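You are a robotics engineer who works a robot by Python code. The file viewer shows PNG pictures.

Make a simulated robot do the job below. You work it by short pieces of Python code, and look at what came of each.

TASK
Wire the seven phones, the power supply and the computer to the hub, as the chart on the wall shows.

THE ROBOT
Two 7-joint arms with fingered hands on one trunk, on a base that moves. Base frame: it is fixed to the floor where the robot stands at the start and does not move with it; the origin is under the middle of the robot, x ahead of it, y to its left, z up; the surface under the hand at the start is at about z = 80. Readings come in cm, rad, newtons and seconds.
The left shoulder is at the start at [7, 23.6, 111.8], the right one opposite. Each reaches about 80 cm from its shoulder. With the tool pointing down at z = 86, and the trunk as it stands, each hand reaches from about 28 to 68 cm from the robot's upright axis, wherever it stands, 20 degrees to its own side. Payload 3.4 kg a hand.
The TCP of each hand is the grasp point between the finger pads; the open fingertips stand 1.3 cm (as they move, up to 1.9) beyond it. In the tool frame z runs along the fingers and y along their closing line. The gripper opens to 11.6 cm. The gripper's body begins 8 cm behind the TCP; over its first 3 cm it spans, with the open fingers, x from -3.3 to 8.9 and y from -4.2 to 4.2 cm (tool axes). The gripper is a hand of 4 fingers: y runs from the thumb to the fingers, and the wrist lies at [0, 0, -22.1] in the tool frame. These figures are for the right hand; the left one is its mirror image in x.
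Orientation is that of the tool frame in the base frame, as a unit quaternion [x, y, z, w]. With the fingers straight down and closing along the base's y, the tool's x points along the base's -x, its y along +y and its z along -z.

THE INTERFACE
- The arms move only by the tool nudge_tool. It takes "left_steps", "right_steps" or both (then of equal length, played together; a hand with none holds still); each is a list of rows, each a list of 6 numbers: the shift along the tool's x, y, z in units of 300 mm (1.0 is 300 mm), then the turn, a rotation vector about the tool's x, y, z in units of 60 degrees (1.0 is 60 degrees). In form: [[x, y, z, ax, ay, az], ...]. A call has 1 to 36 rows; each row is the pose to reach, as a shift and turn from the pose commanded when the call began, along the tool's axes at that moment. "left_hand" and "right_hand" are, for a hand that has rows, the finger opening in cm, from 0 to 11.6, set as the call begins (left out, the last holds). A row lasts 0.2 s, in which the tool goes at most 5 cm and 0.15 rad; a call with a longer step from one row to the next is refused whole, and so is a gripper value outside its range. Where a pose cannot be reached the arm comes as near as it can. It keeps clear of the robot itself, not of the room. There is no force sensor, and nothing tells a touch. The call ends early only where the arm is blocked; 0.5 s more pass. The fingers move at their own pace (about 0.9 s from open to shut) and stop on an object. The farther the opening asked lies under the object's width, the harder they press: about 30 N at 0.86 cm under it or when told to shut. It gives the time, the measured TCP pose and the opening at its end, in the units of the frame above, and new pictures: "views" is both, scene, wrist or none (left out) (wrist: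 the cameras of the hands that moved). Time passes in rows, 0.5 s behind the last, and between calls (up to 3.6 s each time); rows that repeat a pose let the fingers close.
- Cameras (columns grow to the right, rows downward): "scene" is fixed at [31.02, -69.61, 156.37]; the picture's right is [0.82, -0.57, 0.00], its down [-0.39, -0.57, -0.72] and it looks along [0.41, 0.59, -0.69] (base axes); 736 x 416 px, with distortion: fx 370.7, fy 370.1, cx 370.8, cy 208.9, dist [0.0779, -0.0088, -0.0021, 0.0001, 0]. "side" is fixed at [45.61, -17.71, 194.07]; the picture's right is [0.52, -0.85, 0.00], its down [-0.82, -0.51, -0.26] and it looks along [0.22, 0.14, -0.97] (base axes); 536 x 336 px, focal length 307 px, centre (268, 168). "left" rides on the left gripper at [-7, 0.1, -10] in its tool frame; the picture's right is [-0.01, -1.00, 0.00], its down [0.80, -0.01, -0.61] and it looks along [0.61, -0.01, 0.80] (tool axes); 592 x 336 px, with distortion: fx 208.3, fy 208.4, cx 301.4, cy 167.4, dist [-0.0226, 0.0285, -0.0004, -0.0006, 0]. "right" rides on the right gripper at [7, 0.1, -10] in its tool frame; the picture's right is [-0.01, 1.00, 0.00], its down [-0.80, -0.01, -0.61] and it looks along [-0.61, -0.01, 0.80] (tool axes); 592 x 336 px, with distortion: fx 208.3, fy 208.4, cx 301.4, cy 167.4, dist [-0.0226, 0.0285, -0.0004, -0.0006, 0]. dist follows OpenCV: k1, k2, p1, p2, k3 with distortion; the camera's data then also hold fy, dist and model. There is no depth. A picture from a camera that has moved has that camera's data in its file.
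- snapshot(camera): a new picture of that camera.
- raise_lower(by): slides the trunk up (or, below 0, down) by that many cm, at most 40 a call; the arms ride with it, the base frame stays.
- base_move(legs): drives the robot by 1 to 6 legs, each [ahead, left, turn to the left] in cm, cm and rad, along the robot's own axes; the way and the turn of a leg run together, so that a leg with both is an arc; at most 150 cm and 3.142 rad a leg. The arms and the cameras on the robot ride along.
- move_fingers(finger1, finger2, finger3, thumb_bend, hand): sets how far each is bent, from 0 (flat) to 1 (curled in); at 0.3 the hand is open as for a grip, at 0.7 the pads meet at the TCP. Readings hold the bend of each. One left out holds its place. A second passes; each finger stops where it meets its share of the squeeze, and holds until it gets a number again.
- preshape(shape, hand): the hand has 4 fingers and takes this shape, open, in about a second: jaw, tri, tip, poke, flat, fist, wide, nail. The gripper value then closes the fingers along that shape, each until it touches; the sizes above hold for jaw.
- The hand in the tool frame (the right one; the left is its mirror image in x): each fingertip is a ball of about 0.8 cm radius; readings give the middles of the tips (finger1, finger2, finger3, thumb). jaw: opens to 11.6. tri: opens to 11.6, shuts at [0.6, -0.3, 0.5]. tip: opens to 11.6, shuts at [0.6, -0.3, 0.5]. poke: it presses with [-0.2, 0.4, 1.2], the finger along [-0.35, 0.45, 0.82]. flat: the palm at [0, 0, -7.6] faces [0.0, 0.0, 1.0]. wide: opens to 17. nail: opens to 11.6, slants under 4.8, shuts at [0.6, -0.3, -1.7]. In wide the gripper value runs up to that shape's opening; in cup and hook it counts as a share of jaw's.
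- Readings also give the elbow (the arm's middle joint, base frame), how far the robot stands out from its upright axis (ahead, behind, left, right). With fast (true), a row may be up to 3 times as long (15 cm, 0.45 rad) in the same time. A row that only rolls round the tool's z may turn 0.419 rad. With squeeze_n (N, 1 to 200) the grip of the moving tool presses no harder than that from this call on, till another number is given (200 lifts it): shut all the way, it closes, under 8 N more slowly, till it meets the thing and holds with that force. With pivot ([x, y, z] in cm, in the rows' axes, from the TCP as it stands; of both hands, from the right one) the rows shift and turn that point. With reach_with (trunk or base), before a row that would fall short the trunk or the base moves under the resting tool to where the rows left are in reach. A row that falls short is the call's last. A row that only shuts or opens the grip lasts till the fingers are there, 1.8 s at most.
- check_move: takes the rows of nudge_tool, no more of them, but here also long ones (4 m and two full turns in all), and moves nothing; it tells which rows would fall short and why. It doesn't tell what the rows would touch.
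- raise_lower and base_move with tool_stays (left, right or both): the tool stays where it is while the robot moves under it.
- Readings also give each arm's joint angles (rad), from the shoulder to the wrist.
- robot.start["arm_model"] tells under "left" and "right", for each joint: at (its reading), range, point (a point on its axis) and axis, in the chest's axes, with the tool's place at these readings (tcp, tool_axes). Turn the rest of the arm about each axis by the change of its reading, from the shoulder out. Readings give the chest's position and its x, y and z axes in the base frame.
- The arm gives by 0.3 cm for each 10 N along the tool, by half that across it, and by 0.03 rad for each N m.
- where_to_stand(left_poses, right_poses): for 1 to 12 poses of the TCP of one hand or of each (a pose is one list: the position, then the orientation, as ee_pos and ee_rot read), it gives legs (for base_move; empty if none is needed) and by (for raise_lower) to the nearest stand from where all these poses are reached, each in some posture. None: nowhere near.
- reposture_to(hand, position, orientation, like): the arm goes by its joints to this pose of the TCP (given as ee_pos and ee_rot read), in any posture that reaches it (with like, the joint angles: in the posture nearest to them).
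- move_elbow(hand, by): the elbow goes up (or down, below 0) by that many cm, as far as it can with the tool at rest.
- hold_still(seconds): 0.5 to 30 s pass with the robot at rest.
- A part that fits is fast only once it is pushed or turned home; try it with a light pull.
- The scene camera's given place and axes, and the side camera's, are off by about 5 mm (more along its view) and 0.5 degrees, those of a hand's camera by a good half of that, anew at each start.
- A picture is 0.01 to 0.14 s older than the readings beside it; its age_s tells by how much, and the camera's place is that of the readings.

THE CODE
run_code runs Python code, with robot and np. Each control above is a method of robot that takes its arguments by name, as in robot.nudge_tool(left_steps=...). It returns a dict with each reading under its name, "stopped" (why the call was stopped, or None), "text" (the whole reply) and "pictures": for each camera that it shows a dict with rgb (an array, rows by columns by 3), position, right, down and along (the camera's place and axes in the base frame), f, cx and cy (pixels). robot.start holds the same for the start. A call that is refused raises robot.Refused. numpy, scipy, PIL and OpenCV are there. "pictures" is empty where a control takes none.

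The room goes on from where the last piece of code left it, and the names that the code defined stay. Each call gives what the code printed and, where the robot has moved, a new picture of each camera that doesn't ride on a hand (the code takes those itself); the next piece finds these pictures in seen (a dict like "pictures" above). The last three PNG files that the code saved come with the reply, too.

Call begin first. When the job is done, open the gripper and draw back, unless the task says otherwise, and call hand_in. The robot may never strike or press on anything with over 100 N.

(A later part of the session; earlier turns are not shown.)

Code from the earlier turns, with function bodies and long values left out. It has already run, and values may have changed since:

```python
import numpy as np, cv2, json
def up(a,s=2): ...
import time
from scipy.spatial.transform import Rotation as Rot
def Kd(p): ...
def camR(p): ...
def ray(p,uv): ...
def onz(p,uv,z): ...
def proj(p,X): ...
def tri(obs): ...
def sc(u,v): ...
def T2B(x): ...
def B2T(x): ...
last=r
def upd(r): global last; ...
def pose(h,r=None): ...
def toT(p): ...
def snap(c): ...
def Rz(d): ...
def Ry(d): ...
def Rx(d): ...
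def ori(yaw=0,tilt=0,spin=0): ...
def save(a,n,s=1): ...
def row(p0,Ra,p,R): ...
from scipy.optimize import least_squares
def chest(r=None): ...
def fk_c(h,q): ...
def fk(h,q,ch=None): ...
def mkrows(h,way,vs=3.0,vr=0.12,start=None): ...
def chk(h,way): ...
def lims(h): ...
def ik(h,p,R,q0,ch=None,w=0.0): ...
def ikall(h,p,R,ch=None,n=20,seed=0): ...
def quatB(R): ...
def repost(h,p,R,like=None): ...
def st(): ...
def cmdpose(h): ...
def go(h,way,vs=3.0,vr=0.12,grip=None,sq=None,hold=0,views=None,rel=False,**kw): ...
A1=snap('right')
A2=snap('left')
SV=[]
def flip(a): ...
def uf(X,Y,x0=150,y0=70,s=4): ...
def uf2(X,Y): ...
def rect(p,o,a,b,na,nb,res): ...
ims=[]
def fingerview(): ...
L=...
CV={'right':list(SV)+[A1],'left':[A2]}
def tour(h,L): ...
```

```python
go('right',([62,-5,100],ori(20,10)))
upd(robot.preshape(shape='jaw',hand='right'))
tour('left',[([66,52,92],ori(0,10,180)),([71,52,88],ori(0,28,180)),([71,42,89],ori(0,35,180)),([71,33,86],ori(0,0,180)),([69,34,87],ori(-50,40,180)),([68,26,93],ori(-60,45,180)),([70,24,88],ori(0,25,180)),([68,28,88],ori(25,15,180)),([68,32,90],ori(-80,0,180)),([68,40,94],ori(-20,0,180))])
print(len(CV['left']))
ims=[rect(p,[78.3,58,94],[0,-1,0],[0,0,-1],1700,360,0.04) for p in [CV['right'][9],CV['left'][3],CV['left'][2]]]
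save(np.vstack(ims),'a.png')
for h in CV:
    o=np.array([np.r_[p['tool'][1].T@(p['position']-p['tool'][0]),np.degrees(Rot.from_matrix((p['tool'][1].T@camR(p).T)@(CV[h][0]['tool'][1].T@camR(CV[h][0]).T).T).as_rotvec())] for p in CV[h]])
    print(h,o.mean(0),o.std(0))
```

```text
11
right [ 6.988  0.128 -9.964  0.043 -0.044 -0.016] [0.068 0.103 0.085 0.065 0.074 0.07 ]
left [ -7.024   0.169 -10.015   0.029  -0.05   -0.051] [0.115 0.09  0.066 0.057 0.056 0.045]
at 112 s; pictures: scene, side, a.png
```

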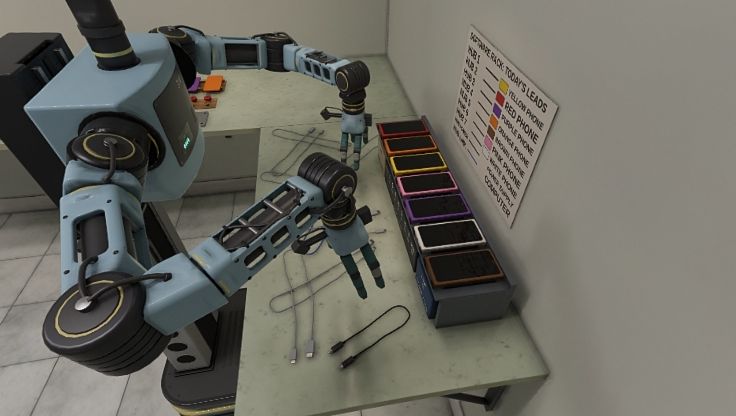

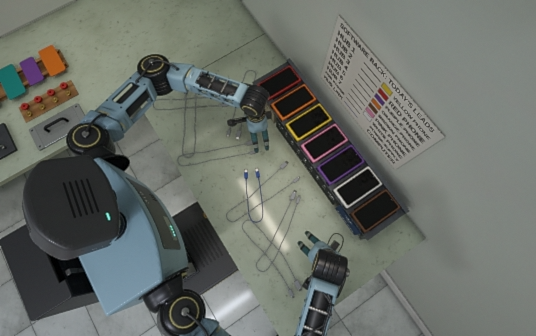

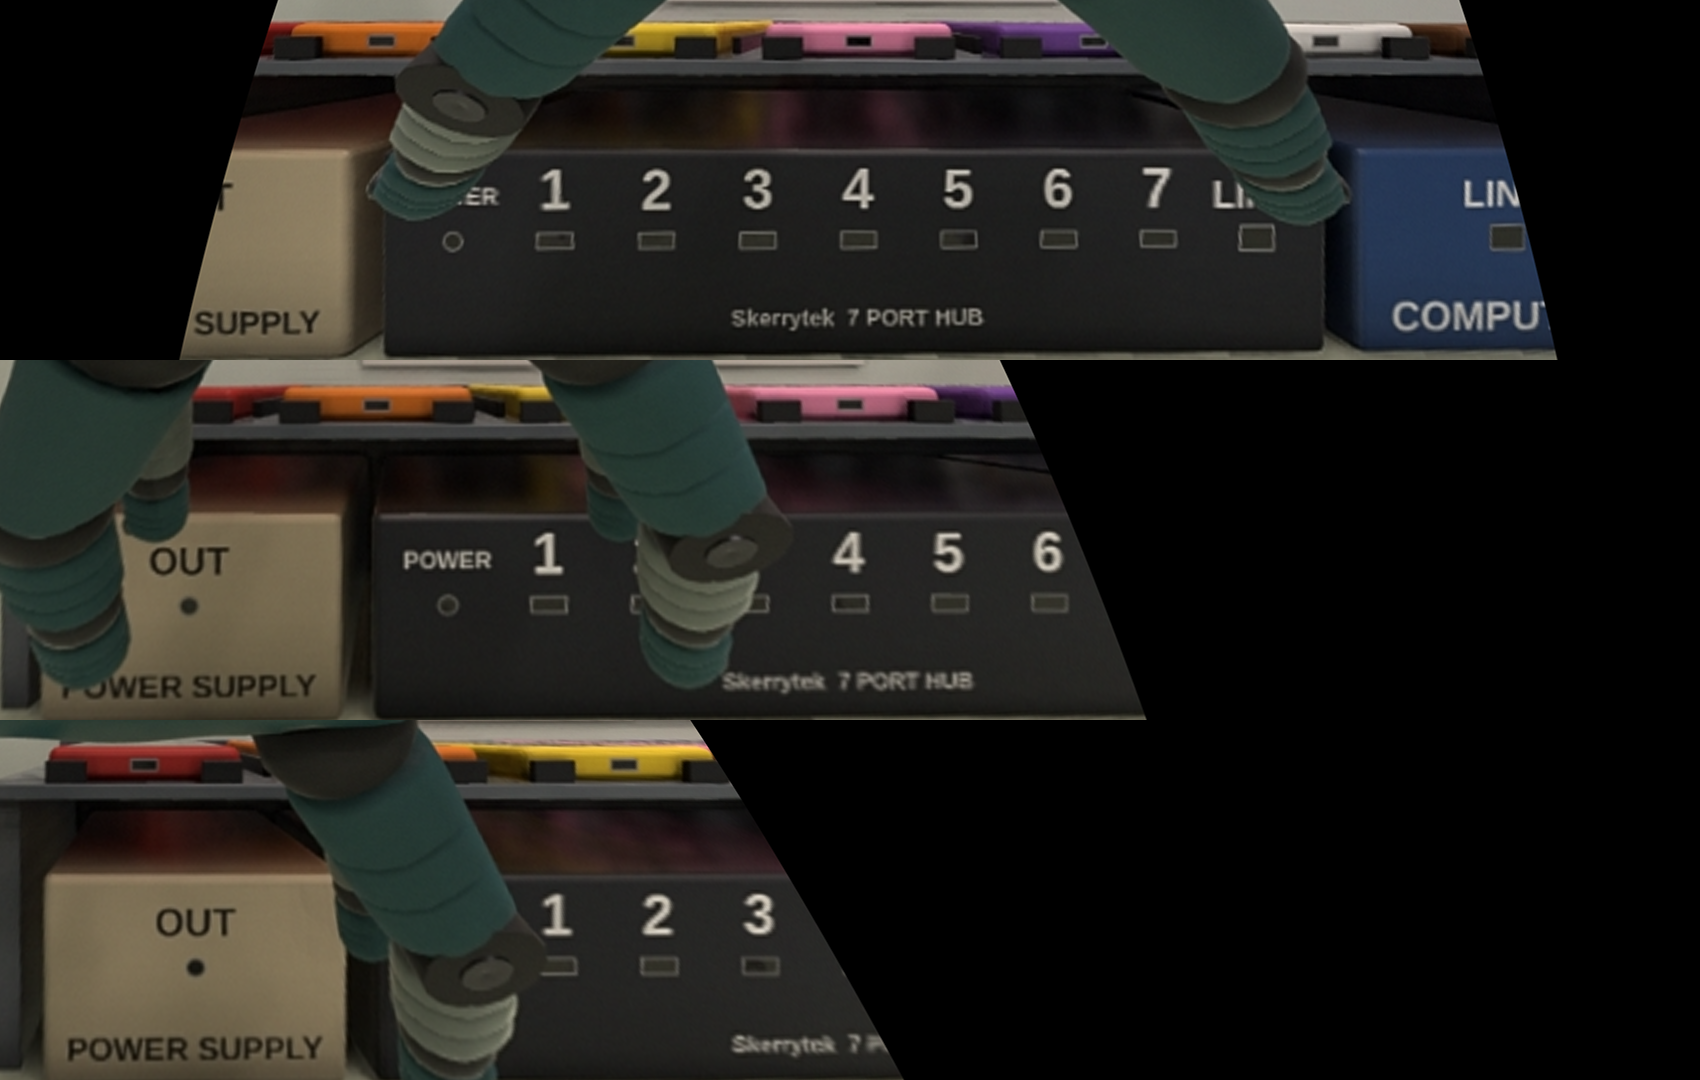

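```python
RES=0.025
FA,FB=np.array([0,-1.,0]),np.array([0,0,-1.])
def gray(a): return a.astype(np.float32).mean(2)
def patch(p,X,w,h,a=FA,b=FB,res=RES):
    na,nb=2*int(round(w/2/res))+1,2*int(round(h/2/res))+1
    return rect(p,np.array(X)-a*(na//2)*res-b*(nb//2)*res,a,b,na,nb,res)
def synth(w,h,inside,rim,out,round_=False,t=0.08,pad=0.3):
    s=4;r=RES/s;na,nb=2*int(round((w/2+pad)/RES))+1,2*int(round((h/2+pad)/RES))+1
    y,x=np.mgrid[0:nb*s,0:na*s];x=(x-(na*s-1)/2)*r;y=(y-(nb*s-1)/2)*r
    d=np.hypot(x,y)-w/2 if round_ else np.maximum(abs(x)-w/2,abs(y)-h/2)
    im=np.where(d>t/2,out,np.where(d>-t/2,rim,inside)).astype(np.float32)
    return cv2.GaussianBlur(cv2.resize(im,(na,nb),interpolation=cv2.INTER_AREA),(0,0),2.0)
def match(p,lm,sr=0.6):
    T=lm['T'];a,b=lm.get('a',FA),lm.get('b',FB);res=lm.get('res',RES);X=lm['X']
    uv=proj(p,X);d=X-p['position']
    if d@p['along']<3 or not(6<uv[0]<586 and 6<uv[1]<330) or abs(d@np.cross(a,b))/np.linalg.norm(d)<0.3 or np.linalg.norm(d)>42: return None
    im=gray(patch(p,X,(T.shape[1]-1)*res+2*sr,(T.shape[0]-1)*res+2*sr,a,b,res))
    c=cv2.matchTemplate(im,T,cv2.TM_CCOEFF_NORMED);j,i=np.unravel_index(c.argmax(),c.shape)
    if not(0<i<c.shape[1]-1 and 0<j<c.shape[0]-1): return None
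    sub=lambda m,z,q:0.5*(m-q)/(m-2*z+q)
    di=i+sub(*c[j,i-1:i+2])-(c.shape[1]-1)/2;dj=j+sub(*c[j-1:j+2,i])-(c.shape[0]-1)/2
    Y=X+a*di*res+b*dj*res
    return proj(p,Y),c.max(),Y
LM={}
hv=lambda k:39.85-4.02*k
for k in range(1,8): LM['h%d'%k]=dict(X=np.array([78.3,hv(k),84.25]),T=synth(1.42,0.66,52,190,42))
LM['hP']=dict(X=np.array([78.3,hv(0),84.25]),T=synth(.75,.75,45,190,42,True))
LM['hL']=dict(X=np.array([78.3,hv(8),84.25]),T=synth(1.35,.98,52,190,42))
LM['comp']=dict(X=np.array([78.3,-2.4,84.25]),T=synth(1.35,.98,48,190,60))
LM['psu']=dict(X=np.array([78.3,50.3,84.2]),T=synth(.75,.75,45,150,125,True))
for n,v,o in [('brown',-4.6,75),('white',4.85,165),('purple',14.3,75),('pink',23.75,140),('yellow',33.2,110),('orange',42.7,100),('red',52.1,70)]:
    LM[n]=dict(X=np.array([78.3,v,92.2]),T=synth(1.05,.47,30,170,o,pad=0.25))
def addT(n,p,X,w,h,**k):
    X=np.array(X,float);LM[n]=dict(X=X,T=gray(patch(p,X,w,h,k.get('a',FA),k.get('b',FB),k.get('res',RES))),**k)
ref=CV['right'][9]
for k in range(1,8): addT('d%d'%k,ref,[78.3,hv(k),86.4],1.9,2.1)
addT('t1',ref,[78.3,27.6,81.3],2.6,1.2);addT('t2',ref,[78.3,24.4,81.3],2.6,1.2);addT('t3',ref,[78.3,20.0,81.3],2.6,1.2)
addT('tP',CV['right'][3],[78.3,39.85,86.1],3.7,1.3);addT('tL',CV['right'][1],[78.3,8.1,86.1],2.6,1.6)
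addT('tCL',CV['right'][0],[78.3,-2.4,86.1],3.6,1.6);addT('tC1',CV['right'][0],[78.3,0.6,81.3],3,1.6);addT('tC2',CV['right'][0],[78.3,-5.4,81.3],3,1.6)
addT('tO',CV['left'][2],[78.3,50.2,86.0],3.6,1.6);addT('tS1',CV['left'][2],[78.3,53.4,80.9],3.5,1.3);addT('tS2',CV['left'][2],[78.3,47,80.9],3.5,1.3)
VIEWS=[(h,p) for h in CV for p in CV[h]]
OB=[]
for i,(h,p) in enumerate(VIEWS):
    for n,lm in LM.items():
        m=match(p,lm)
        if m and m[1]>0.8: OB.append((i,n,m[0],m[1]))
from collections import Counter
print(len(OB),Counter(o[1] for o in OB),Counter(o[0] for o in OB))
```

```text
308 Counter({'d5': 17, 'h6': 16, 'h2': 16, 'd2': 16, 'h3': 16, 'd4': 15, 't2': 15, 'h4': 14, 'h5': 14, 'd6': 14, 'd3': 14, 't3': 13, 'h1': 12, 't1': 12, 'd1': 11, 'd7': 11, 'h7': 10, 'tC1': 9, 'hL': 8, 'tS2': 8, 'tC2': 6, 'tL': 6, 'psu': 6, 'tCL': 5, 'hP': 5, 'comp': 4, 'tS1': 4, 'tO': 4, 'white': 3, 'tP': 2, 'pink': 2}) Counter({9: 23, 11: 21, 21: 18, 1: 17, 8: 17, 3: 16, 4: 16, 7: 16, 12: 16, 13: 16, 17: 16, 2: 14, 0: 13, 19: 13, 20: 13, 16: 12, 15: 11, 10: 8, 14: 8, 22: 8, 23: 7, 6: 6, 18: 2, 24: 1})
at 112 s; pictures: none, as the robot has not moved
```

```python
NOM={}
for h in CV:
    t=np.mean([p['tool'][1].T@(p['position']-p['tool'][0]) for p in CV[h]],0)
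    R=Rot.from_matrix([p['tool'][1].T@camR(p).T for p in CV[h]]).mean().as_matrix()
    NOM[h]=(t,R)
def toolavg(h,p):
    t,R=NOM[h];Ra=camR(p).T@R.T
    Rm=Rot.from_matrix([Ra,p['tool'][1]]).mean().as_matrix()
    return (p['position']-Rm@t+p['tool'][0])/2,Rm
def withpose(p,pos,Rc):
    q=dict(p);q['position']=pos;q['right'],q['down'],q['along']=Rc.T;return q
# phone templates from the best frontal views
for n,p,v in [('brown',SV[0],-4.6),('purple',SV[1],14.3),('pink',SV[2],23.75),('yellow',SV[3],33.2),('white',ref,4.85),('orange',CV['left'][3],42.7),('red',CV['left'][2],52.1)]:
    im=patch(p,[78.3,v,92.25],2.4,1.4);g=gray(im)
    best=None
    for o in(60,100,150):
      for w,hh in[(1.05,.47),(1.0,.42),(1.1,.5)]:
        T=synth(w,hh,30,150,o,pad=0.15);c=cv2.matchTemplate(g,T,cv2.TM_CCOEFF_NORMED)
        if best is None or c.max()>best[0]:
            j,i=np.unravel_index(c.argmax(),c.shape);best=(c.max(),w,hh,o,v-(i-(c.shape[1]-1)/2)*RES,92.25-(j-(c.shape[0]-1)/2)*RES)
    print(n,best);addT(n,p,[78.3,best[4],best[5]],2.0,0.95)
# table specks
TA,TB=np.array([0,-1.,0]),np.array([-1.,0,0])
for p in [CV['right'][10],CV['right'][5],CV['left'][4],CV['left'][9]]:
    im=rect(p,[77,45,80],TA,TB,800,400,0.05);g=gray(im)
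    ok=((im[...,1].astype(int)-im[...,2]>12)&(im[...,0]>70)&(im[...,1].astype(int)-im[...,0]<20)).astype(np.uint8)
    ok=cv2.erode(ok,np.ones((51,51),np.uint8))
    cs=cv2.goodFeaturesToTrack(cv2.GaussianBlur(g,(0,0),1.5),14,0.05,50,mask=ok,blockSize=15)
    for c in (cs.reshape(-1,2) if cs is not None else []):
        addT('s%d'%len(LM),p,np.array([77,45,80])+TA*c[0]*.05+TB*c[1]*.05,2.0,2.0,a=TA,b=TB,res=0.05)
def getobs(views,thr=0.8,sr=0.6):
    OB=[]
    for i,(h,p) in enumerate(views):
        for n,lm in LM.items():
            m=match(p,lm,sr)
            if m and m[1]>thr: OB.append((i,n,m[0],m[1]))
    return OB
OB=getobs(VIEWS)
def pj(p,pos,Rc,X):
    c=(X-pos)@Rc;K,d=Kd(p);x=c[:,0]/c[:,2];y=c[:,1]/c[:,2];r2=x*x+y*y;k=1+d[0]*r2+d[1]*r2*r2
    return np.c_[K[0,0]*(x*k+2*d[2]*x*y+d[3]*(r2+2*x*x))+K[0,2],K[1,1]*(y*k+d[2]*(r2+2*y*y)+2*d[3]*x*y)+K[1,2]]
def runBA(OB):
    cnt=Counter(o[1] for o in OB);names=[n for n in LM if cnt[n]>=2];ni={n:i for i,n in enumerate(names)}
    OB=[o for o in OB if o[1] in ni];nv=len(VIEWS);TL=[toolavg(h,p) for h,p in VIEWS]
    grp=[([ni[o[1]] for o in OB if o[0]==i],np.array([o[2] for o in OB if o[0]==i]).reshape(-1,2)) for i in range(nv)]
    X0=np.array([LM[n]['X'] for n in names]);tab=np.array([n[0]=='s' for n in names]);ph=np.array([n in('brown','white','purple','pink','yellow','orange','red') for n in names])
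    def unpack(x): return {'right':x[0:6],'left':x[6:12]},x[12:12+6*nv].reshape(-1,6),X0+x[12+6*nv:-3].reshape(-1,3),x[-3:]
    def f(x,full=False):
        he,dv,X,pl=unpack(x);r=[];rr=[]
        for i,(h,p) in enumerate(VIEWS):
            pt,Rt=TL[i];pt=pt+dv[i,:3];Rt=Rot.from_rotvec(dv[i,3:]).as_matrix()@Rt
            pos=pt+Rt@(NOM[h][0]+he[h][:3]);Rc=Rt@Rot.from_rotvec(he[h][3:]).as_matrix()@NOM[h][1]
            if len(grp[i][0]): rr.append((pj(p,pos,Rc,X[grp[i][0]])-grp[i][1]).ravel())
        rr=np.concatenate(rr)
        if full: return rr
        e=rr/0.2;e=np.sign(e)*np.sqrt(4*np.log1p(e*e/4))
        fc=~tab&~ph
        return np.r_[e,(dv/[.05,.05,.05,.001,.001,.001]).ravel(),x[:12]/np.tile([.3,.3,.3,.005,.005,.005],2),(X[tab,2]-pl[0])/0.02,(X[fc,0]-78.3-pl[1]-pl[2]*(X[fc,1]-24))/0.02,(X[ph,0]-78.3-pl[1]-pl[2]*(X[ph,1]-24))/0.3,(X-X0).ravel()/2]
    x0=np.zeros(12+6*nv+3*len(names)+3);x0[-3]=80
    s=least_squares(f,x0,x_scale='jac',max_nfev=30)
    he,dv,X,pl=unpack(s.x);rr=f(s.x,True)
    print('rms',np.sqrt(np.mean(rr**2)),'med',np.median(abs(rr)),len(OB),'he',he,'dv std',dv.std(0),'plane',pl)
    return he,dv,dict(zip(names,X)),pl,TL
he,dv,XS,pl,TL=runBA(OB)
for n in XS:
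    if n[0] not in 'sdt': print(n,XS[n],Counter(o[1] for o in OB)[n])
print(dv[:,:3])
```

```text
brown (np.float32(0.9551115), 1.0, 0.42, 100, np.float64(-4.475), np.float64(92.2))
purple (np.float32(0.90088236), 1.0, 0.42, 100, np.float64(14.3), np.float64(92.3))
pink (np.float32(0.9662685), 1.0, 0.42, 150, np.float64(23.675), np.float64(92.075))
yellow (np.float32(0.96957064), 1.0, 0.42, 150, np.float64(32.975), np.float64(92.275))
white (np.float32(0.9433431), 1.05, 0.47, 150, np.float64(4.975), np.float64(92.35))
orange (np.float32(0.9291774), 1.0, 0.42, 150, np.float64(42.95), np.float64(92.2))
red (np.float32(0.91800946), 1.0, 0.42, 100, np.float64(52.25), np.float64(92.225))
rms 1.5988070155602099 med 0.06007268262726484 571 he {'right': array([ 0.2  ,  0.137, -0.566,  0.004, -0.003,  0.003]), 'left': array([-0.059,  0.197, -0.504, -0.002,  0.001,  0.002])} dv std [0.032 0.042 0.041 0.001 0.    0.001] plane [79.976 -0.511 -0.003]
h1 [77.742 35.748 84.741] 12
h2 [77.75  31.74  84.745] 16
h3 [77.761 27.733 84.741] 16
h4 [77.774 23.733 84.744] 14
h5 [77.777 19.728 84.75 ] 14
h6 [77.786 15.732 84.753] 16
h7 [77.807 11.73  84.761] 10
hP [77.727 39.748 84.729] 5
hL [77.813  7.738 84.763] 8
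comp [77.845 -2.451 84.763] 4
psu [77.711 49.994 84.718] 6
brown [77.797 -4.421 92.676] 2
white [77.814  4.937 92.656] 7
purple [77.783 14.34  92.683] 8
pink [77.759 23.735 92.67 ] 9
yellow [77.742 33.163 92.655] 10
orange [77.729 42.587 92.65 ] 9
red [77.692 52.015 92.666] 4
[[-0.022  0.005  0.015]
 [ 0.031 -0.01  -0.021]
 [-0.009  0.04   0.044]
 [-0.011  0.055 -0.072]
 [ 0.015  0.057  0.028]
 [ 0.006 -0.013 -0.044]
 [-0.041 -0.031  0.025]
 [-0.05  -0.042 -0.056]
 [-0.054 -0.036  0.094]
 [-0.009  0.013 -0.025]
 [-0.009 -0.127 -0.058]
 [ 0.045 -0.025 -0.014]
 [ 0.036 -0.021 -0.021]
 [ 0.019  0.02   0.077]
 [ 0.041 -0.049  0.004]
 [-0.001  0.039  0.012]
 [ 0.021 -0.008 -0.019]
 [-0.02  -0.037  0.011]
 [ 0.006  0.056  0.044]
 [-0.029  0.04  -0.067]
 [ 0.049  0.014  0.022]
 [ 0.008  0.037 -0.003]
 [ 0.051  0.01  -0.003]
 [-0.068  0.046 -0.007]
 [ 0.002 -0.027  0.025]]
at 112 s; pictures: none, as the robot has not moved
```

```python
HE={}
def sethe(he):
    for h in he: HE[h]=(NOM[h][0]+he[h][:3],Rot.from_rotvec(he[h][3:]).as_matrix()@NOM[h][1])
def camat(h,p,pt,Rt):
    q=withpose(p,pt+Rt@HE[h][0],Rt@HE[h][1]);q['tool']=(pt,Rt);q['hand']=h;return q
sethe(he)
def fitted():
    return [(h,camat(h,p,TL[i][0]+dv[i,:3],Rot.from_rotvec(dv[i,3:]).as_matrix()@TL[i][1])) for i,(h,p) in enumerate(VIEWS)]
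FV=fitted()
res=[np.linalg.norm(proj(FV[i][1],XS[n])-uv) if n in XS else 9 for i,n,uv,c in OB]
OB2=[o for o,r_ in zip(OB,res) if r_<0.6]
print(len(OB),len(OB2),sum(o[1][0]=='s' for o in OB2))
he,dv,XS,pl,TL=runBA(OB2);sethe(he);FV=fitted()
for n in XS:
    if n[0] not in 'sdt': print(n,XS[n])
print(HE)
ims=[]
for i in (2,17):
    h,p=FV[i];im=up(p['rgb'],3).copy();pt,Rt=p['tool']
    for x in(-1.9,1.9):
        for y in(-6.6,6.6):
            c=pt+Rt@np.array([x,y,0.5]);d=c-p['position'];d/=np.linalg.norm(d);e1=np.cross(d,[0,0,1]);e1/=np.linalg.norm(e1);e2=np.cross(d,e1)
            a=np.linspace(0,2*np.pi,40);uv=proj(p,c+0.85*(np.outer(np.cos(a),e1)+np.outer(np.sin(a),e2)))
            for q in uv: cv2.circle(im,tuple(np.round((q+.5)*3-.5).astype(int)),1,(255,255,0),-1)
    ims.append(im[280:640,420:1400])
ims.append(rect(FV[8][1],[77.78,43,86],FA,FB,980,200,0.04))
ims.append(rect(FV[10][1],[77.78,43,86],FA,FB,980,200,0.04))
save(np.vstack(ims),'a.png')
```

```text
581 508 157
rms 0.10753883461208519 med 0.048419845842765596 500 he {'right': array([ 0.209,  0.133, -0.582,  0.003, -0.003,  0.003]), 'left': array([-0.04 ,  0.218, -0.522, -0.001,  0.001,  0.002])} dv std [0.032 0.04  0.041 0.    0.    0.001] plane [79.979 -0.52  -0.003]
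h1 [77.723 35.753 84.775]
h2 [77.733 31.748 84.773]
h3 [77.748 27.745 84.768]
h4 [77.764 23.745 84.766]
h5 [77.771 19.741 84.768]
h6 [77.784 15.742 84.768]
h7 [77.809 11.74  84.773]
hP [77.707 39.751 84.764]
hL [77.822  7.743 84.768]
comp [77.859 -2.459 84.758]
psu [77.679 49.982 84.766]
brown [77.812 -4.439 92.68 ]
white [77.817  4.936 92.663]
purple [77.779 14.347 92.697]
pink [77.751 23.741 92.688]
yellow [77.723 33.168 92.679]
orange [77.697 42.581 92.685]
red [77.647 51.996 92.706]
{'right': (array([  7.197,   0.262, -10.547]), array([[-0.012, -0.792, -0.61 ],
       [ 1.   , -0.008, -0.01 ],
       [ 0.003, -0.61 ,  0.792]])), 'left': (array([ -7.064,   0.387, -10.537]), array([[-0.007,  0.794,  0.608],
       [-1.   , -0.006, -0.004],
       [ 0.001, -0.608,  0.794]]))}
at 112 s; pictures: a.png
```

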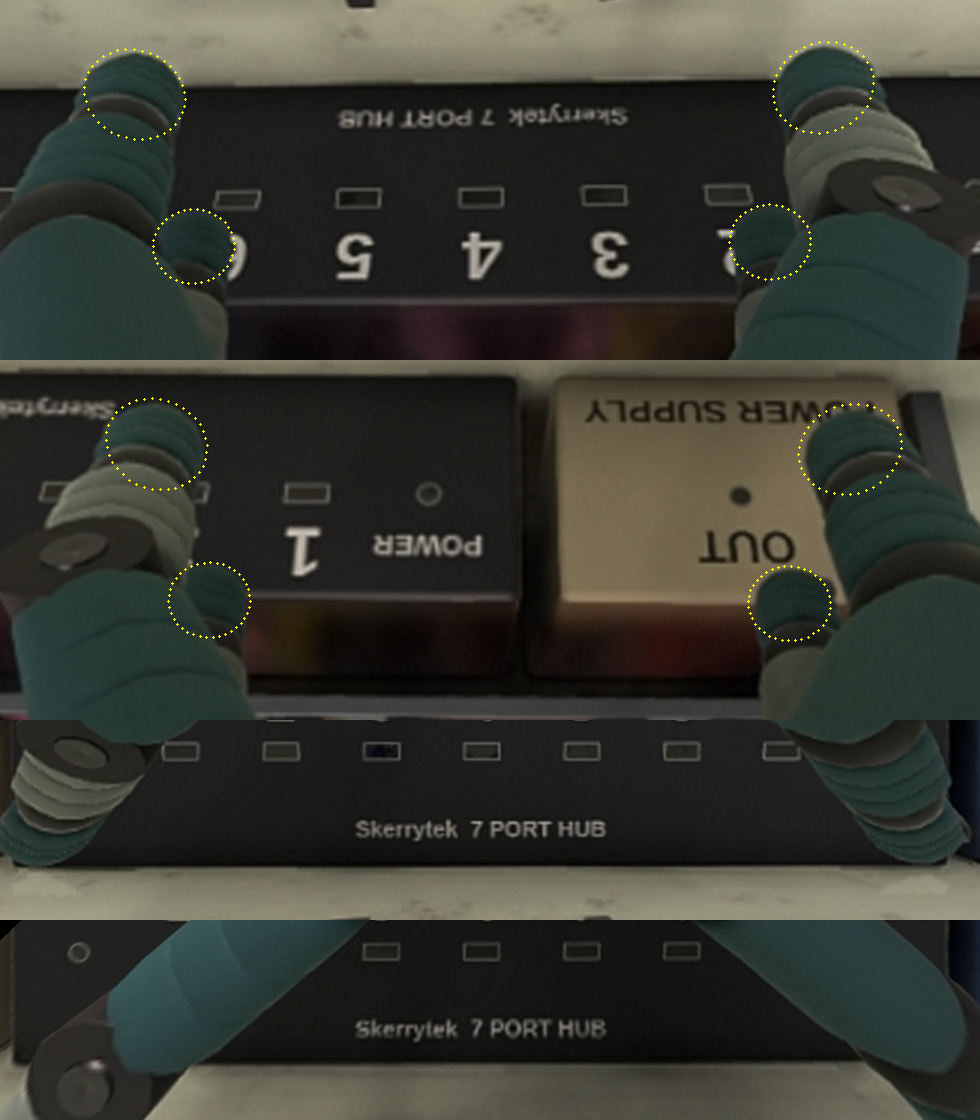

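```python
for n in list(LM):
    if n in XS: LM[n]['X']=XS[n].copy()
    else: del LM[n]
def faceu(v): return 77.76-0.004*(v-23.75)
SOCK={'h%d'%k:np.array([0,39.745-4*k,84.768]) for k in range(1,8)}
SOCK.update(hP=np.array([0,39.748,84.768]),hL=np.array([0,7.743,84.768]),comp=np.array([0,-2.459,84.765]),psu=np.array([0,49.975,84.768]))
for n in('brown','white','purple','pink','yellow','orange','red'): SOCK[n]=np.array([0,XS[n][1],92.685])
for n in SOCK: SOCK[n][0]=faceu(SOCK[n][1])
def refine(p,sr=0.35,thr=0.8,verbose=False):
    h=p['hand'];pt,Rt=p['tool']
    ob=[(lm['X'],m[0]) for lm in LM.values() for m in [match(p,lm,sr)] if m and m[1]>thr]
    if len(ob)<2:
        p['n']=0;return p
    X=np.array([o[0] for o in ob]);U=np.array([o[1] for o in ob])
    def cam(x): return pt+x[:3],Rot.from_rotvec(x[3:]).as_matrix()@Rt
    def f(x):
        a,b=cam(x);e=(pj(p,a+b@HE[h][0],b@HE[h][1],X)-U).ravel()/0.12
        return np.r_[np.sign(e)*np.sqrt(4*np.log1p(e*e/4)),x/[.05,.05,.05,.0008,.0008,.0008]]
    def f0(x):
        a,b=cam(x);e=(pj(p,a+b@HE[h][0],b@HE[h][1],X)-U).ravel()/0.7
        return np.r_[np.sign(e)*np.sqrt(4*np.log1p(e*e/4)),x/[.05,.05,.05,.0008,.0008,.0008]]
    x=least_squares(f0,np.zeros(6),x_scale=[.05]*3+[.001]*3).x
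    x=least_squares(f,x,x_scale=[.05]*3+[.001]*3).x
    q=camat(h,p,*cam(x));e=np.linalg.norm(proj(q,X)-U,axis=1);q['n']=int((e<0.4).sum());q['dx']=x
    if verbose: print('refine',h,q['n'],'/',len(ob),x[:3])
    return q
def look(h,ref=True,verbose=False):
    p=snap(h);p=camat(h,p,*toolavg(h,p))
    return refine(p,verbose=verbose) if ref else p
def grid(im,res,step=0.5,col=(255,255,0)):
    im=im.copy();n=step/res
    for a in np.arange(0,im.shape[1],n):
        for b in np.arange(0,im.shape[0],n): cv2.circle(im,(int(round(a)),int(round(b))),1,col,-1)
    return im
ims=[]
for i in (5,10,6,7):
    ims.append(np.hstack([grid(rect(FV[i][1],[74.5,v+2,z],TA,TB,200,300,0.02),0.02) for v,z in[(27,80.7),(19.5,80.6)]]))
save(np.vstack([np.hstack(ims[:2]),np.hstack(ims[2:])]),'a.png',2)
```

```text
at 112 s; pictures: a.png
```

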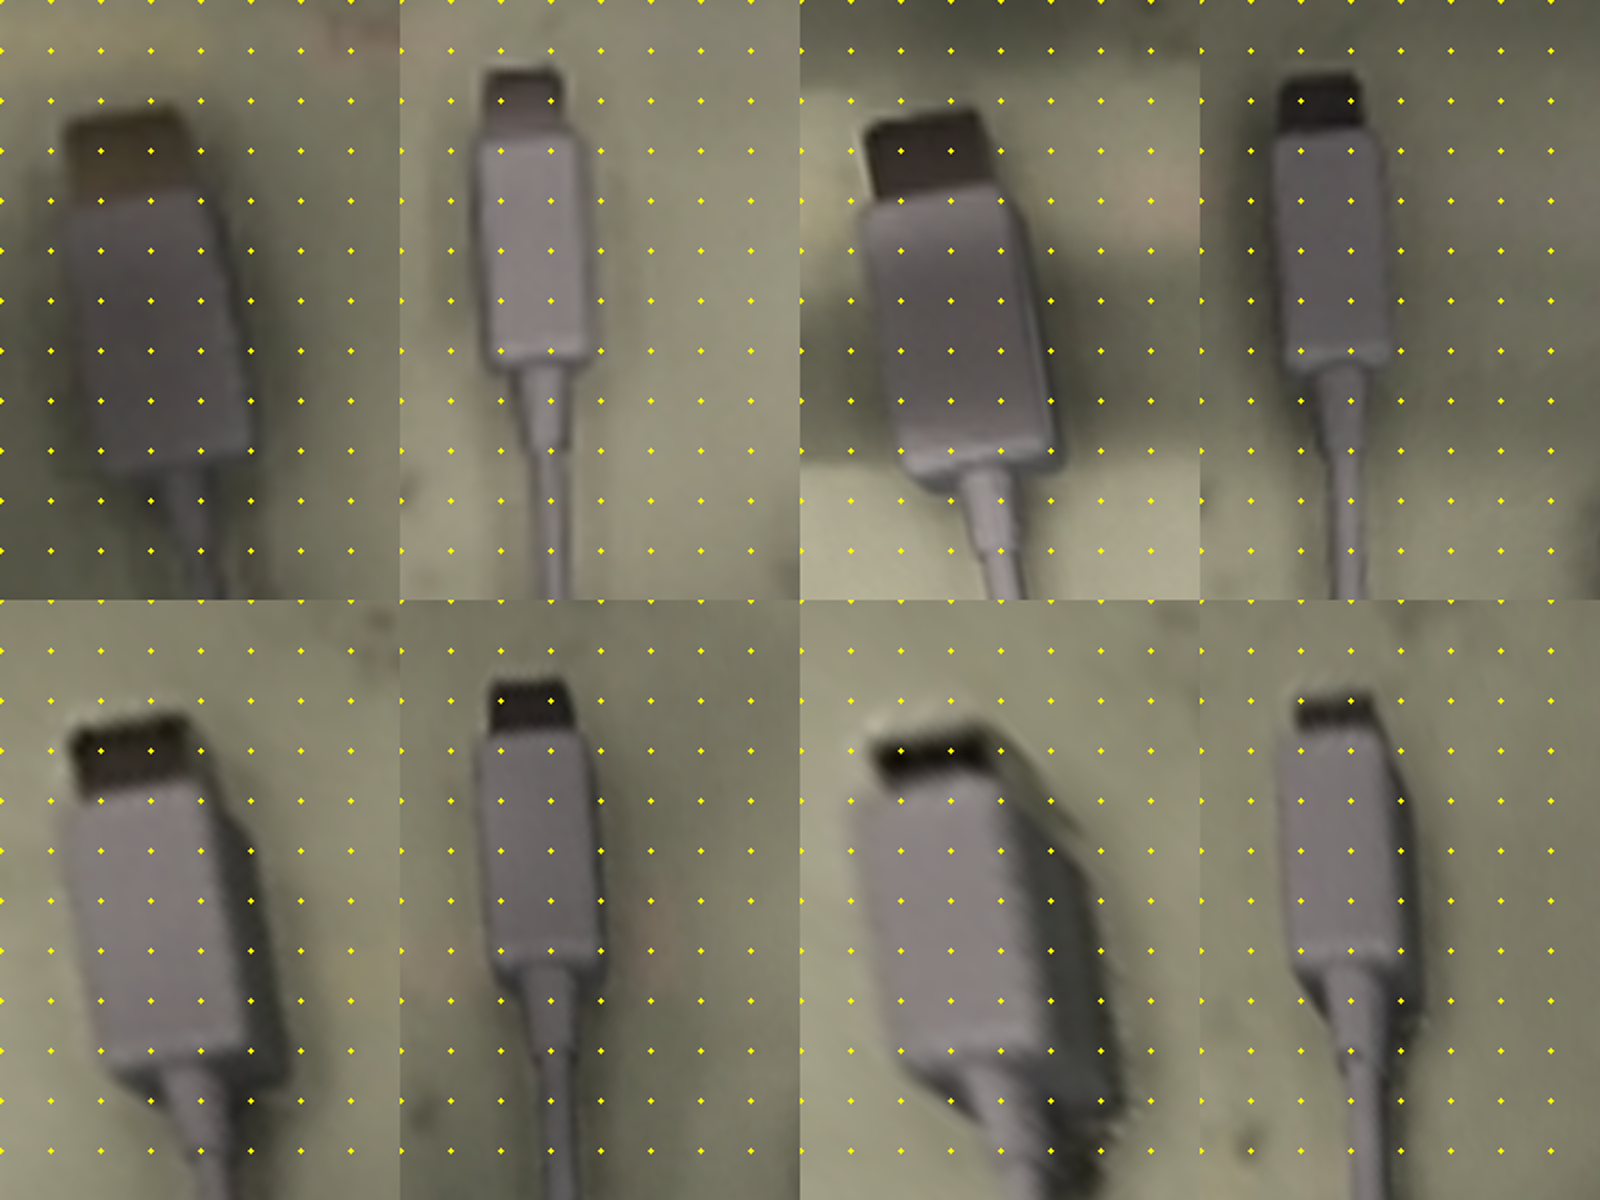

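```python
upd(robot.nudge_tool(right_steps=[[0]*6]*4,right_hand=2.6))
for b in [0.0,0.12,0.2,0.45]:
    upd(robot.move_fingers(finger1=b,thumb_bend=b,hand='right'));print(b,last['right_fingertips'],last['right_bend'],last['right_gripper_width'])
for b in [0.8,0.9,1.0]:
    upd(robot.move_fingers(finger1=b,thumb_bend=0.3,hand='right'));print(b,last['right_fingertips'],last['right_bend'],last['right_gripper_width'])
upd(robot.move_fingers(finger1=0.3,hand='right'))
upd(robot.preshape(shape='jaw',hand='right'))
ims=[]
for i in (5,9,4,14):
    ims.append(grid(rect(FV[i][1],[77.4,30,94.5],FA,FB,700,200,0.02),0.02))
for i in (5,):
    ims.append(grid(rect(FV[i][1],[80,30,91.9],TA,TB,700,200,0.02),0.02))
ims.append(grid(rect(FV[14][1],[80,55,91.9],TA,TB,700,200,0.02),0.02))
save(np.vstack([np.hstack(ims[:2]),np.hstack(ims[2:4]),np.hstack(ims[4:])]),'a.png')
```

```text
0.0 [[1.91, 4.19, 0.49], [-1.82, 2.07, 0.4], [-1.95, -2.06, 0.41], [1.96, -6.3, 0.17]] [0.46, 0.61, 0.61, 0.37] 9.11
0.12 [[1.88, 6.23, 0.22], [-1.82, 2.07, 0.4], [-1.95, -2.06, 0.41], [1.92, -8.01, -0.32]] [0.33, 0.61, 0.61, 0.2] 12.68
0.2 [[1.88, 6.43, 0.25], [-1.82, 2.07, 0.4], [-1.95, -2.06, 0.41], [1.91, -7.62, 0.05]] [0.31, 0.61, 0.61, 0.23] 12.54
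0.45 [[1.86, 5.18, 0.47], [-1.82, 2.07, 0.4], [-1.95, -2.06, 0.41], [1.85, -5.02, 0.51]] [0.4, 0.61, 0.61, 0.4] 8.66
0.8 [[1.87, 2.6, 0.41], [-1.82, 2.07, 0.4], [-1.95, -2.06, 0.41], [1.91, -5.93, 0.61]] [0.57, 0.61, 0.61, 0.33] 7.09
0.9 [[1.86, 0.32, -0.39], [-1.82, 2.07, 0.4], [-1.95, -2.06, 0.41], [1.9, -6.61, 0.54]] [0.74, 0.61, 0.61, 0.27] 5.45
1.0 [[1.92, -1.74, -1.87], [-1.82, 2.07, 0.4], [-1.95, -2.06, 0.41], [1.9, -6.61, 0.54]] [0.88, 0.61, 0.61, 0.27] 4.02
at 128 s; pictures: scene, side, a.png
```

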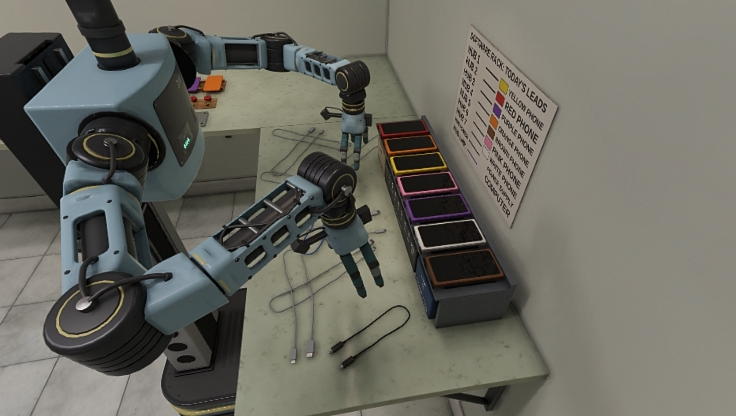

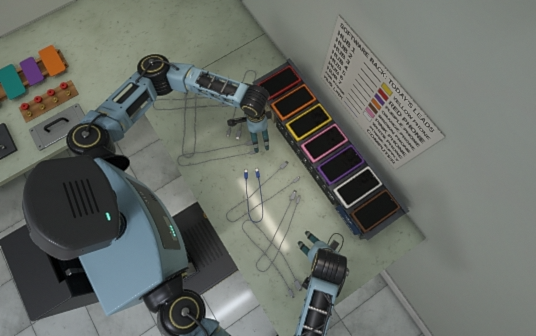

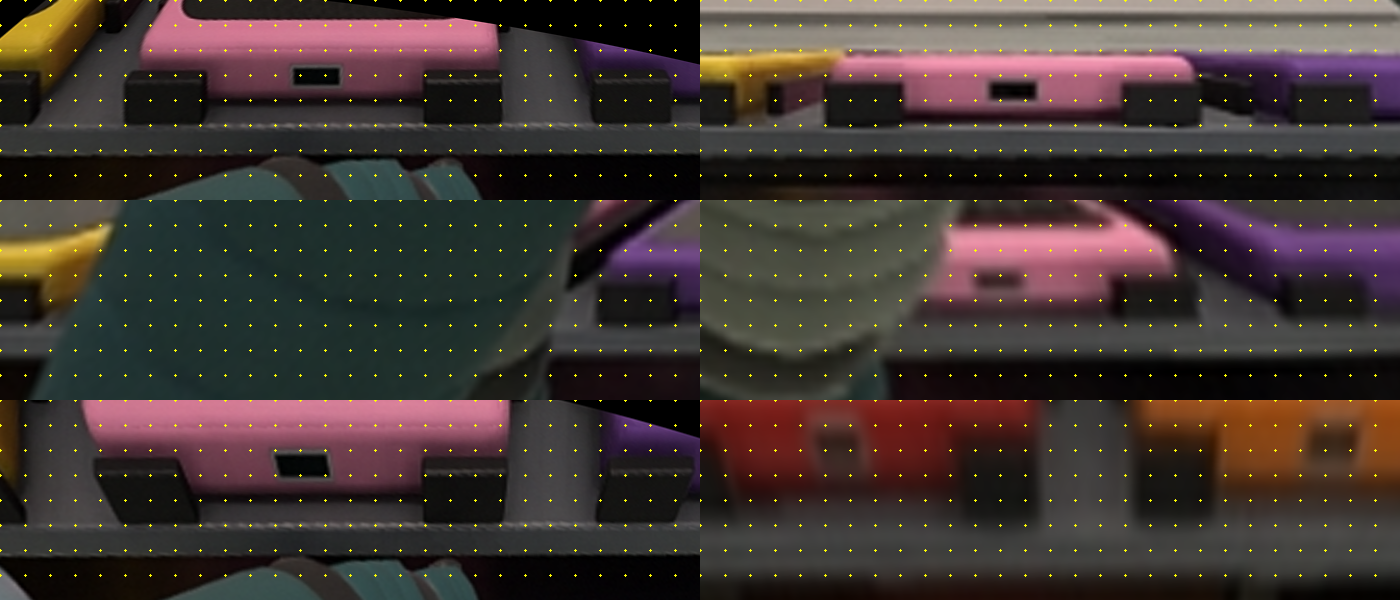

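```python
from scipy import ndimage as ndi
from scipy.optimize import minimize
DIM={'A':dict(L=2.7,W=1.55,H=0.8,r=0.12,l=0.9,w=1.2,h=0.45),
     'C':dict(L=2.3,W=1.1,H=0.62,r=0.1,l=0.65,w=0.83,h=0.25),
     'B':dict(L=2.6,W=1.6,H=1.1,r=0.14,l=1.1,w=1.15,h=0.78),
     'P':dict(L=2.6,W=1.0,H=1.0,r=0.1,l=0.9,w=0.55,h=0.55,cyl=True)}
def prims(d):
    return [(np.array([-d['L']/2,0,0]),np.array([d['L'],d['W'],d['H']])/2,d['r'],d.get('cyl',False)),(np.array([d['l']/2,0,0]),np.array([d['l'],d['w'],d['h']])/2,0.0,d.get('cyls',d.get('cyl',False)))]
def sdf(d,X):
    out=[]
    for c,hf,r,cyl in prims(d):
        if cyl: q=np.stack([abs(X[...,0]-c[0])-hf[0],np.hypot(X[...,1],X[...,2])-hf[1]],-1)+r
        else: q=abs(X-c)-hf+r
        out.append(np.linalg.norm(np.maximum(q,0),axis=-1)+np.minimum(q.max(-1),0)-r)
    # strain relief
    q=np.stack([abs(X[...,0]+d['L']+0.45)-0.45,np.hypot(X[...,1],X[...,2])-0.25],-1)
    out.append(np.linalg.norm(np.maximum(q,0),axis=-1)+np.minimum(q.max(-1),0))
    return np.min(out,0)
def edgeplan(d,o):
    E=[]
    for pi,(c,hf,r,cyl) in enumerate(prims(d)):
        if cyl: E.append(('c',pi));continue
        for k in range(3):
            i,j=[a for a in range(3) if a!=k]
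            for si in(-1,1):
                for sj in(-1,1):
                    vi=si*(o[i]-c[i])>hf[i]-r;vj=sj*(o[j]-c[j])>hf[j]-r
                    if not(vi or vj): continue
                    if pi==1 and ((i==0 and si<0)): continue
                    if vi and vj and pi==0: continue
                    E.append(('b',pi,k,i,j,si,sj,vi and vj,max(2,int(2*(hf[k]-r)/0.07))))
    return E
def edgepts(d,o,E):
    P_,T_,W_=[],[],[];pr=prims(d)
    for e in E:
        c,hf,r,cyl=pr[e[1]];wt=1.0 if e[1]==0 else 1.6
        if e[0]=='c':
            dd=np.hypot(o[1],o[2]);a0=np.arctan2(o[2],o[1]);da=np.arccos(min(1,hf[1]/dd))
            for s in(-1,1):
                t=np.linspace(-1,1,24 if e[1]==0 else 10)*(hf[0]-r-0.04);a=a0+s*da
                P_.append(np.c_[c[0]+t,np.full(len(t),hf[1]*np.cos(a)),np.full(len(t),hf[1]*np.sin(a))]);T_.append(np.tile([1.,0,0],(len(t),1)));W_.append(np.full(len(t),wt))
            for s in((-1,1) if e[1]==0 else (1,)):
                a=np.linspace(0,2*np.pi,32 if e[1]==0 else 20,endpoint=False);rr=hf[1]-0.3*r
                P_.append(np.c_[np.full(len(a),c[0]+s*(hf[0]-0.3*r)),rr*np.cos(a),rr*np.sin(a)]);T_.append(np.c_[0*a,-np.sin(a),np.cos(a)]);W_.append(np.full(len(a),wt*0.8))
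            continue
        _,pi,k,i,j,si,sj,cre,n=e
        p=np.tile(c,(n,1));p[:,k]+=np.linspace(-1,1,n)*(hf[k]-r-0.04);p[:,i]+=si*(hf[i]-r);p[:,j]+=sj*(hf[j]-r)
        if r>0:
            vi,vj=o[i]-p[0,i],o[j]-p[0,j];nn=np.array([vj,-vi])/np.hypot(vi,vj)
            if nn[0]*si+nn[1]*sj<0: nn=-nn
            p[:,i]+=r*nn[0];p[:,j]+=r*nn[1]
        P_.append(p);T_.append(np.tile(np.eye(3)[k],(n,1)));W_.append(np.full(n,wt*(0.5 if cre else 1)))
    return np.vstack(P_),np.vstack(T_),np.concatenate(W_)
def fingercaps(h,tool=None,r=None):
    r=r or last;pt,Rt=tool or pose(h,r);caps=[]
    for t in np.array(r[h+'_fingertips']):
        t=t.copy();t[0]=1.9*np.sign(t[0]);s=np.sign(t[1]) or 1
        dirn=np.array([0,s*0.85,-0.53]) if r[h+'_shape']=='nail' else np.array([0,s*0.55,-0.835])
        caps.append((pt+Rt@t,pt+Rt@(t+dirn*4.7),0.9))
    return caps
def occluded(o,X,caps):
    m=np.zeros(len(X),bool);v=X-o;Ln=np.linalg.norm(v,axis=1);v=v/Ln[:,None]
    for a,b,r in caps:
        for t in np.linspace(0,1,12):
            c=a+(b-a)*t-o;s=np.clip(v@c,0,Ln);m|=np.linalg.norm(v*s[:,None]-c,axis=1)<r
    return m
def visible(d,o,P_):
    v=o-P_;v/=np.linalg.norm(v,axis=1,keepdims=True)
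    s=np.linspace(0.12,3.5,40)
    return sdf(d,P_[:,None]+v[:,None]*s[None,:,None]).min(1)>-0.02
def grads(p,sig):
    key='g%.1f'%sig
    if key not in p:
        a=np.sqrt(p['rgb'].astype(np.float32)+4)*20;a=cv2.resize(a,None,fx=3,fy=3,interpolation=cv2.INTER_CUBIC)
        a=cv2.GaussianBlur(a,(0,0),sig*3)
        p[key]=np.dstack([cv2.Sobel(a,cv2.CV_32F,1,0)*3/8,cv2.Sobel(a,cv2.CV_32F,0,1)*3/8])
    return p[key]
def bil(G,uv):
    x=np.clip((uv[:,0]+.5)*3-.5,0,G.shape[1]-2);y=np.clip((uv[:,1]+.5)*3-.5,0,G.shape[0]-2);i=x.astype(int);j=y.astype(int);fx=(x-i)[:,None];fy=(y-j)[:,None]
    return G[j,i]*(1-fx)*(1-fy)+G[j,i+1]*fx*(1-fy)+G[j+1,i]*(1-fx)*fy+G[j+1,i+1]*fx*fy
def prep(d,p,t,R):
    o=R.T@(p['position']-t);E=edgeplan(d,o);P_,T_,W_=edgepts(d,o,E);Xw=t+P_@R.T
    m=visible(d,o,P_)&~occluded(p['position'],Xw,p.get('caps',[]))
    if 'face' in p: m&=Xw[:,0]<p['face']-0.03
    return E,m,P_[m],T_[m],W_[m]
def escore(p,G,t,R,P_,T_,W_):
    n=len(P_)
    if n==0: return 0.
    Xw=t+P_@R.T;uv=pj(p,p['position'],camR(p).T,np.vstack([Xw,Xw+0.05*T_@R.T]));tt=uv[n:]-uv[:n];ln=np.linalg.norm(tt,axis=1);tt/=ln[:,None]
    g=bil(G,uv[:n]);gn=g[:,:3]*tt[:,1:2]-g[:,3:]*tt[:,0:1];gt=g[:,:3]*tt[:,0:1]+g[:,3:]*tt[:,1:2]
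    lum=gn.mean(1);ch=gn-lum[:,None];e=lum**2+6*(ch**2).mean(1)
    return float((W_*np.minimum(ln,1.2)*(np.log1p(e/25)-0.5*np.log1p((gt**2).mean(1)/25))).sum())
def rpy(a): return Rot.from_euler('ZYX',[a[2],a[1],a[0]],degrees=True).as_matrix()
def torpy(R): return Rot.from_matrix(R).as_euler('ZYX',degrees=True)[::-1]
def fitplug(kind,views,t0,R0_,sig,starts=12,spread=0.6,seed=0,sigs=(1.6,0.7)):
    """sig: prior sigmas in the plug frame (x,y,z cm, roll,pitch,yaw deg); 0 = fixed"""
    d=DIM[kind];sig=np.array(sig,float);fr=np.nonzero(sig)[0];rng=np.random.default_rng(seed);t0=np.array(t0,float)
    unit=np.array([.1,.1,.1,4,3,3])[fr];ctr=np.array([-0.8,0,0])
    def ps(x):
        y=np.zeros(6);y[fr]=x*unit;R=R0_@rpy(y[3:]);return t0+R0_@(y[:3]+ctr)-R@ctr,R
    def opt(x,s,it):
        pr=[prep(d,p,*ps(x))[2:] for p in views];G=[grads(p,s) for p in views]
        def f(x):
            t,R=ps(x);return -sum(escore(p,g,t,R,*q) for p,g,q in zip(views,G,pr))+2*np.sum((x*unit/sig[fr])**2)
        r=minimize(f,x,method='BFGS',options=dict(maxiter=it,eps=0.02,gtol=0.3));return r.x,r.fun
    c=[]
    for k in range(starts):
        x=rng.normal(size=len(fr))*sig[fr]/unit*spread*(k>0)
        x,f=opt(x,sigs[0],12);x,f=opt(x,sigs[1],12);c.append((f,x))
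    c.sort(key=lambda a:a[0]);c2=[opt(x,sigs[1],30)[::-1] for f,x in c[:3]];c2.sort(key=lambda a:a[0])
    t,R=ps(c2[0][1]);return t,R,-c2[0][0]
def overlay(kind,p,t,R,half=36,s=6,extra=(),raw=True,c=None):
    d=DIM[kind];c=proj(p,t+R@np.array([-0.7,0,0]) if c is None else c);x0,y0=int(c[0])-half,int(c[1])-half
    a=cv2.copyMakeBorder(p['rgb'],200,200,200,200,cv2.BORDER_CONSTANT)[y0+200:y0+200+2*half,x0+200:x0+200+2*half]
    a=(255*(np.clip(a.astype(np.float32)/max(120,np.percentile(a,99)),0,1))**0.8).astype(np.uint8)
    a=up(a,s);b=a.copy();P_=prep(d,p,t,R)[2]
    def dot(X,col):
        for q in proj(p,np.array(X).reshape(-1,3)): cv2.circle(b,tuple(np.round((q-[x0,y0]+.5)*s-.5).astype(int)),1,col,-1)
    if len(P_): dot(t+P_@R.T,(255,255,0))
    for X in extra: dot(X,(255,0,0))
    return np.hstack([flip(a),flip(b)]) if raw else flip(b)
VW=[FV[i][1] for i in (5,10,6,7)]
t0=time.time();FIT={};ims=[]
for k,(kind,t,yaw,vs) in enumerate([('A',[72.55,27.65,80.4],9,VW),('C',[73.2,20.25,80.31],4,VW),('B',[62,31,80.55],62,[VW[0],VW[2],VW[3]])]):
    FIT[kind]=fitplug(kind,vs,t,Rz(yaw),[.3,.3,0,0,0,4] if k<2 else [.8,.8,0,0,0,6],starts=4 if k<2 else 16)+(vs,)
    print(kind,FIT[kind][0],torpy(FIT[kind][1]),FIT[kind][2],time.time()-t0)
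    ims.append(np.hstack([overlay(kind,p,*FIT[kind][:2],raw=False,half=40) for p in vs[-3:]]))
save(np.vstack(ims),'a.png')
```

```text
A [72.522 27.689 80.4  ] [ 0.     0.    10.344] 740.604526481174 8.79178237915039
C [73.223 20.216 80.31 ] [0.    0.    5.744] 558.4450108044463 14.890815019607544
B [61.573 31.042 80.55 ] [ 0.     0.    71.244] 640.406463656631 28.97758960723877
at 128 s; pictures: a.png
```

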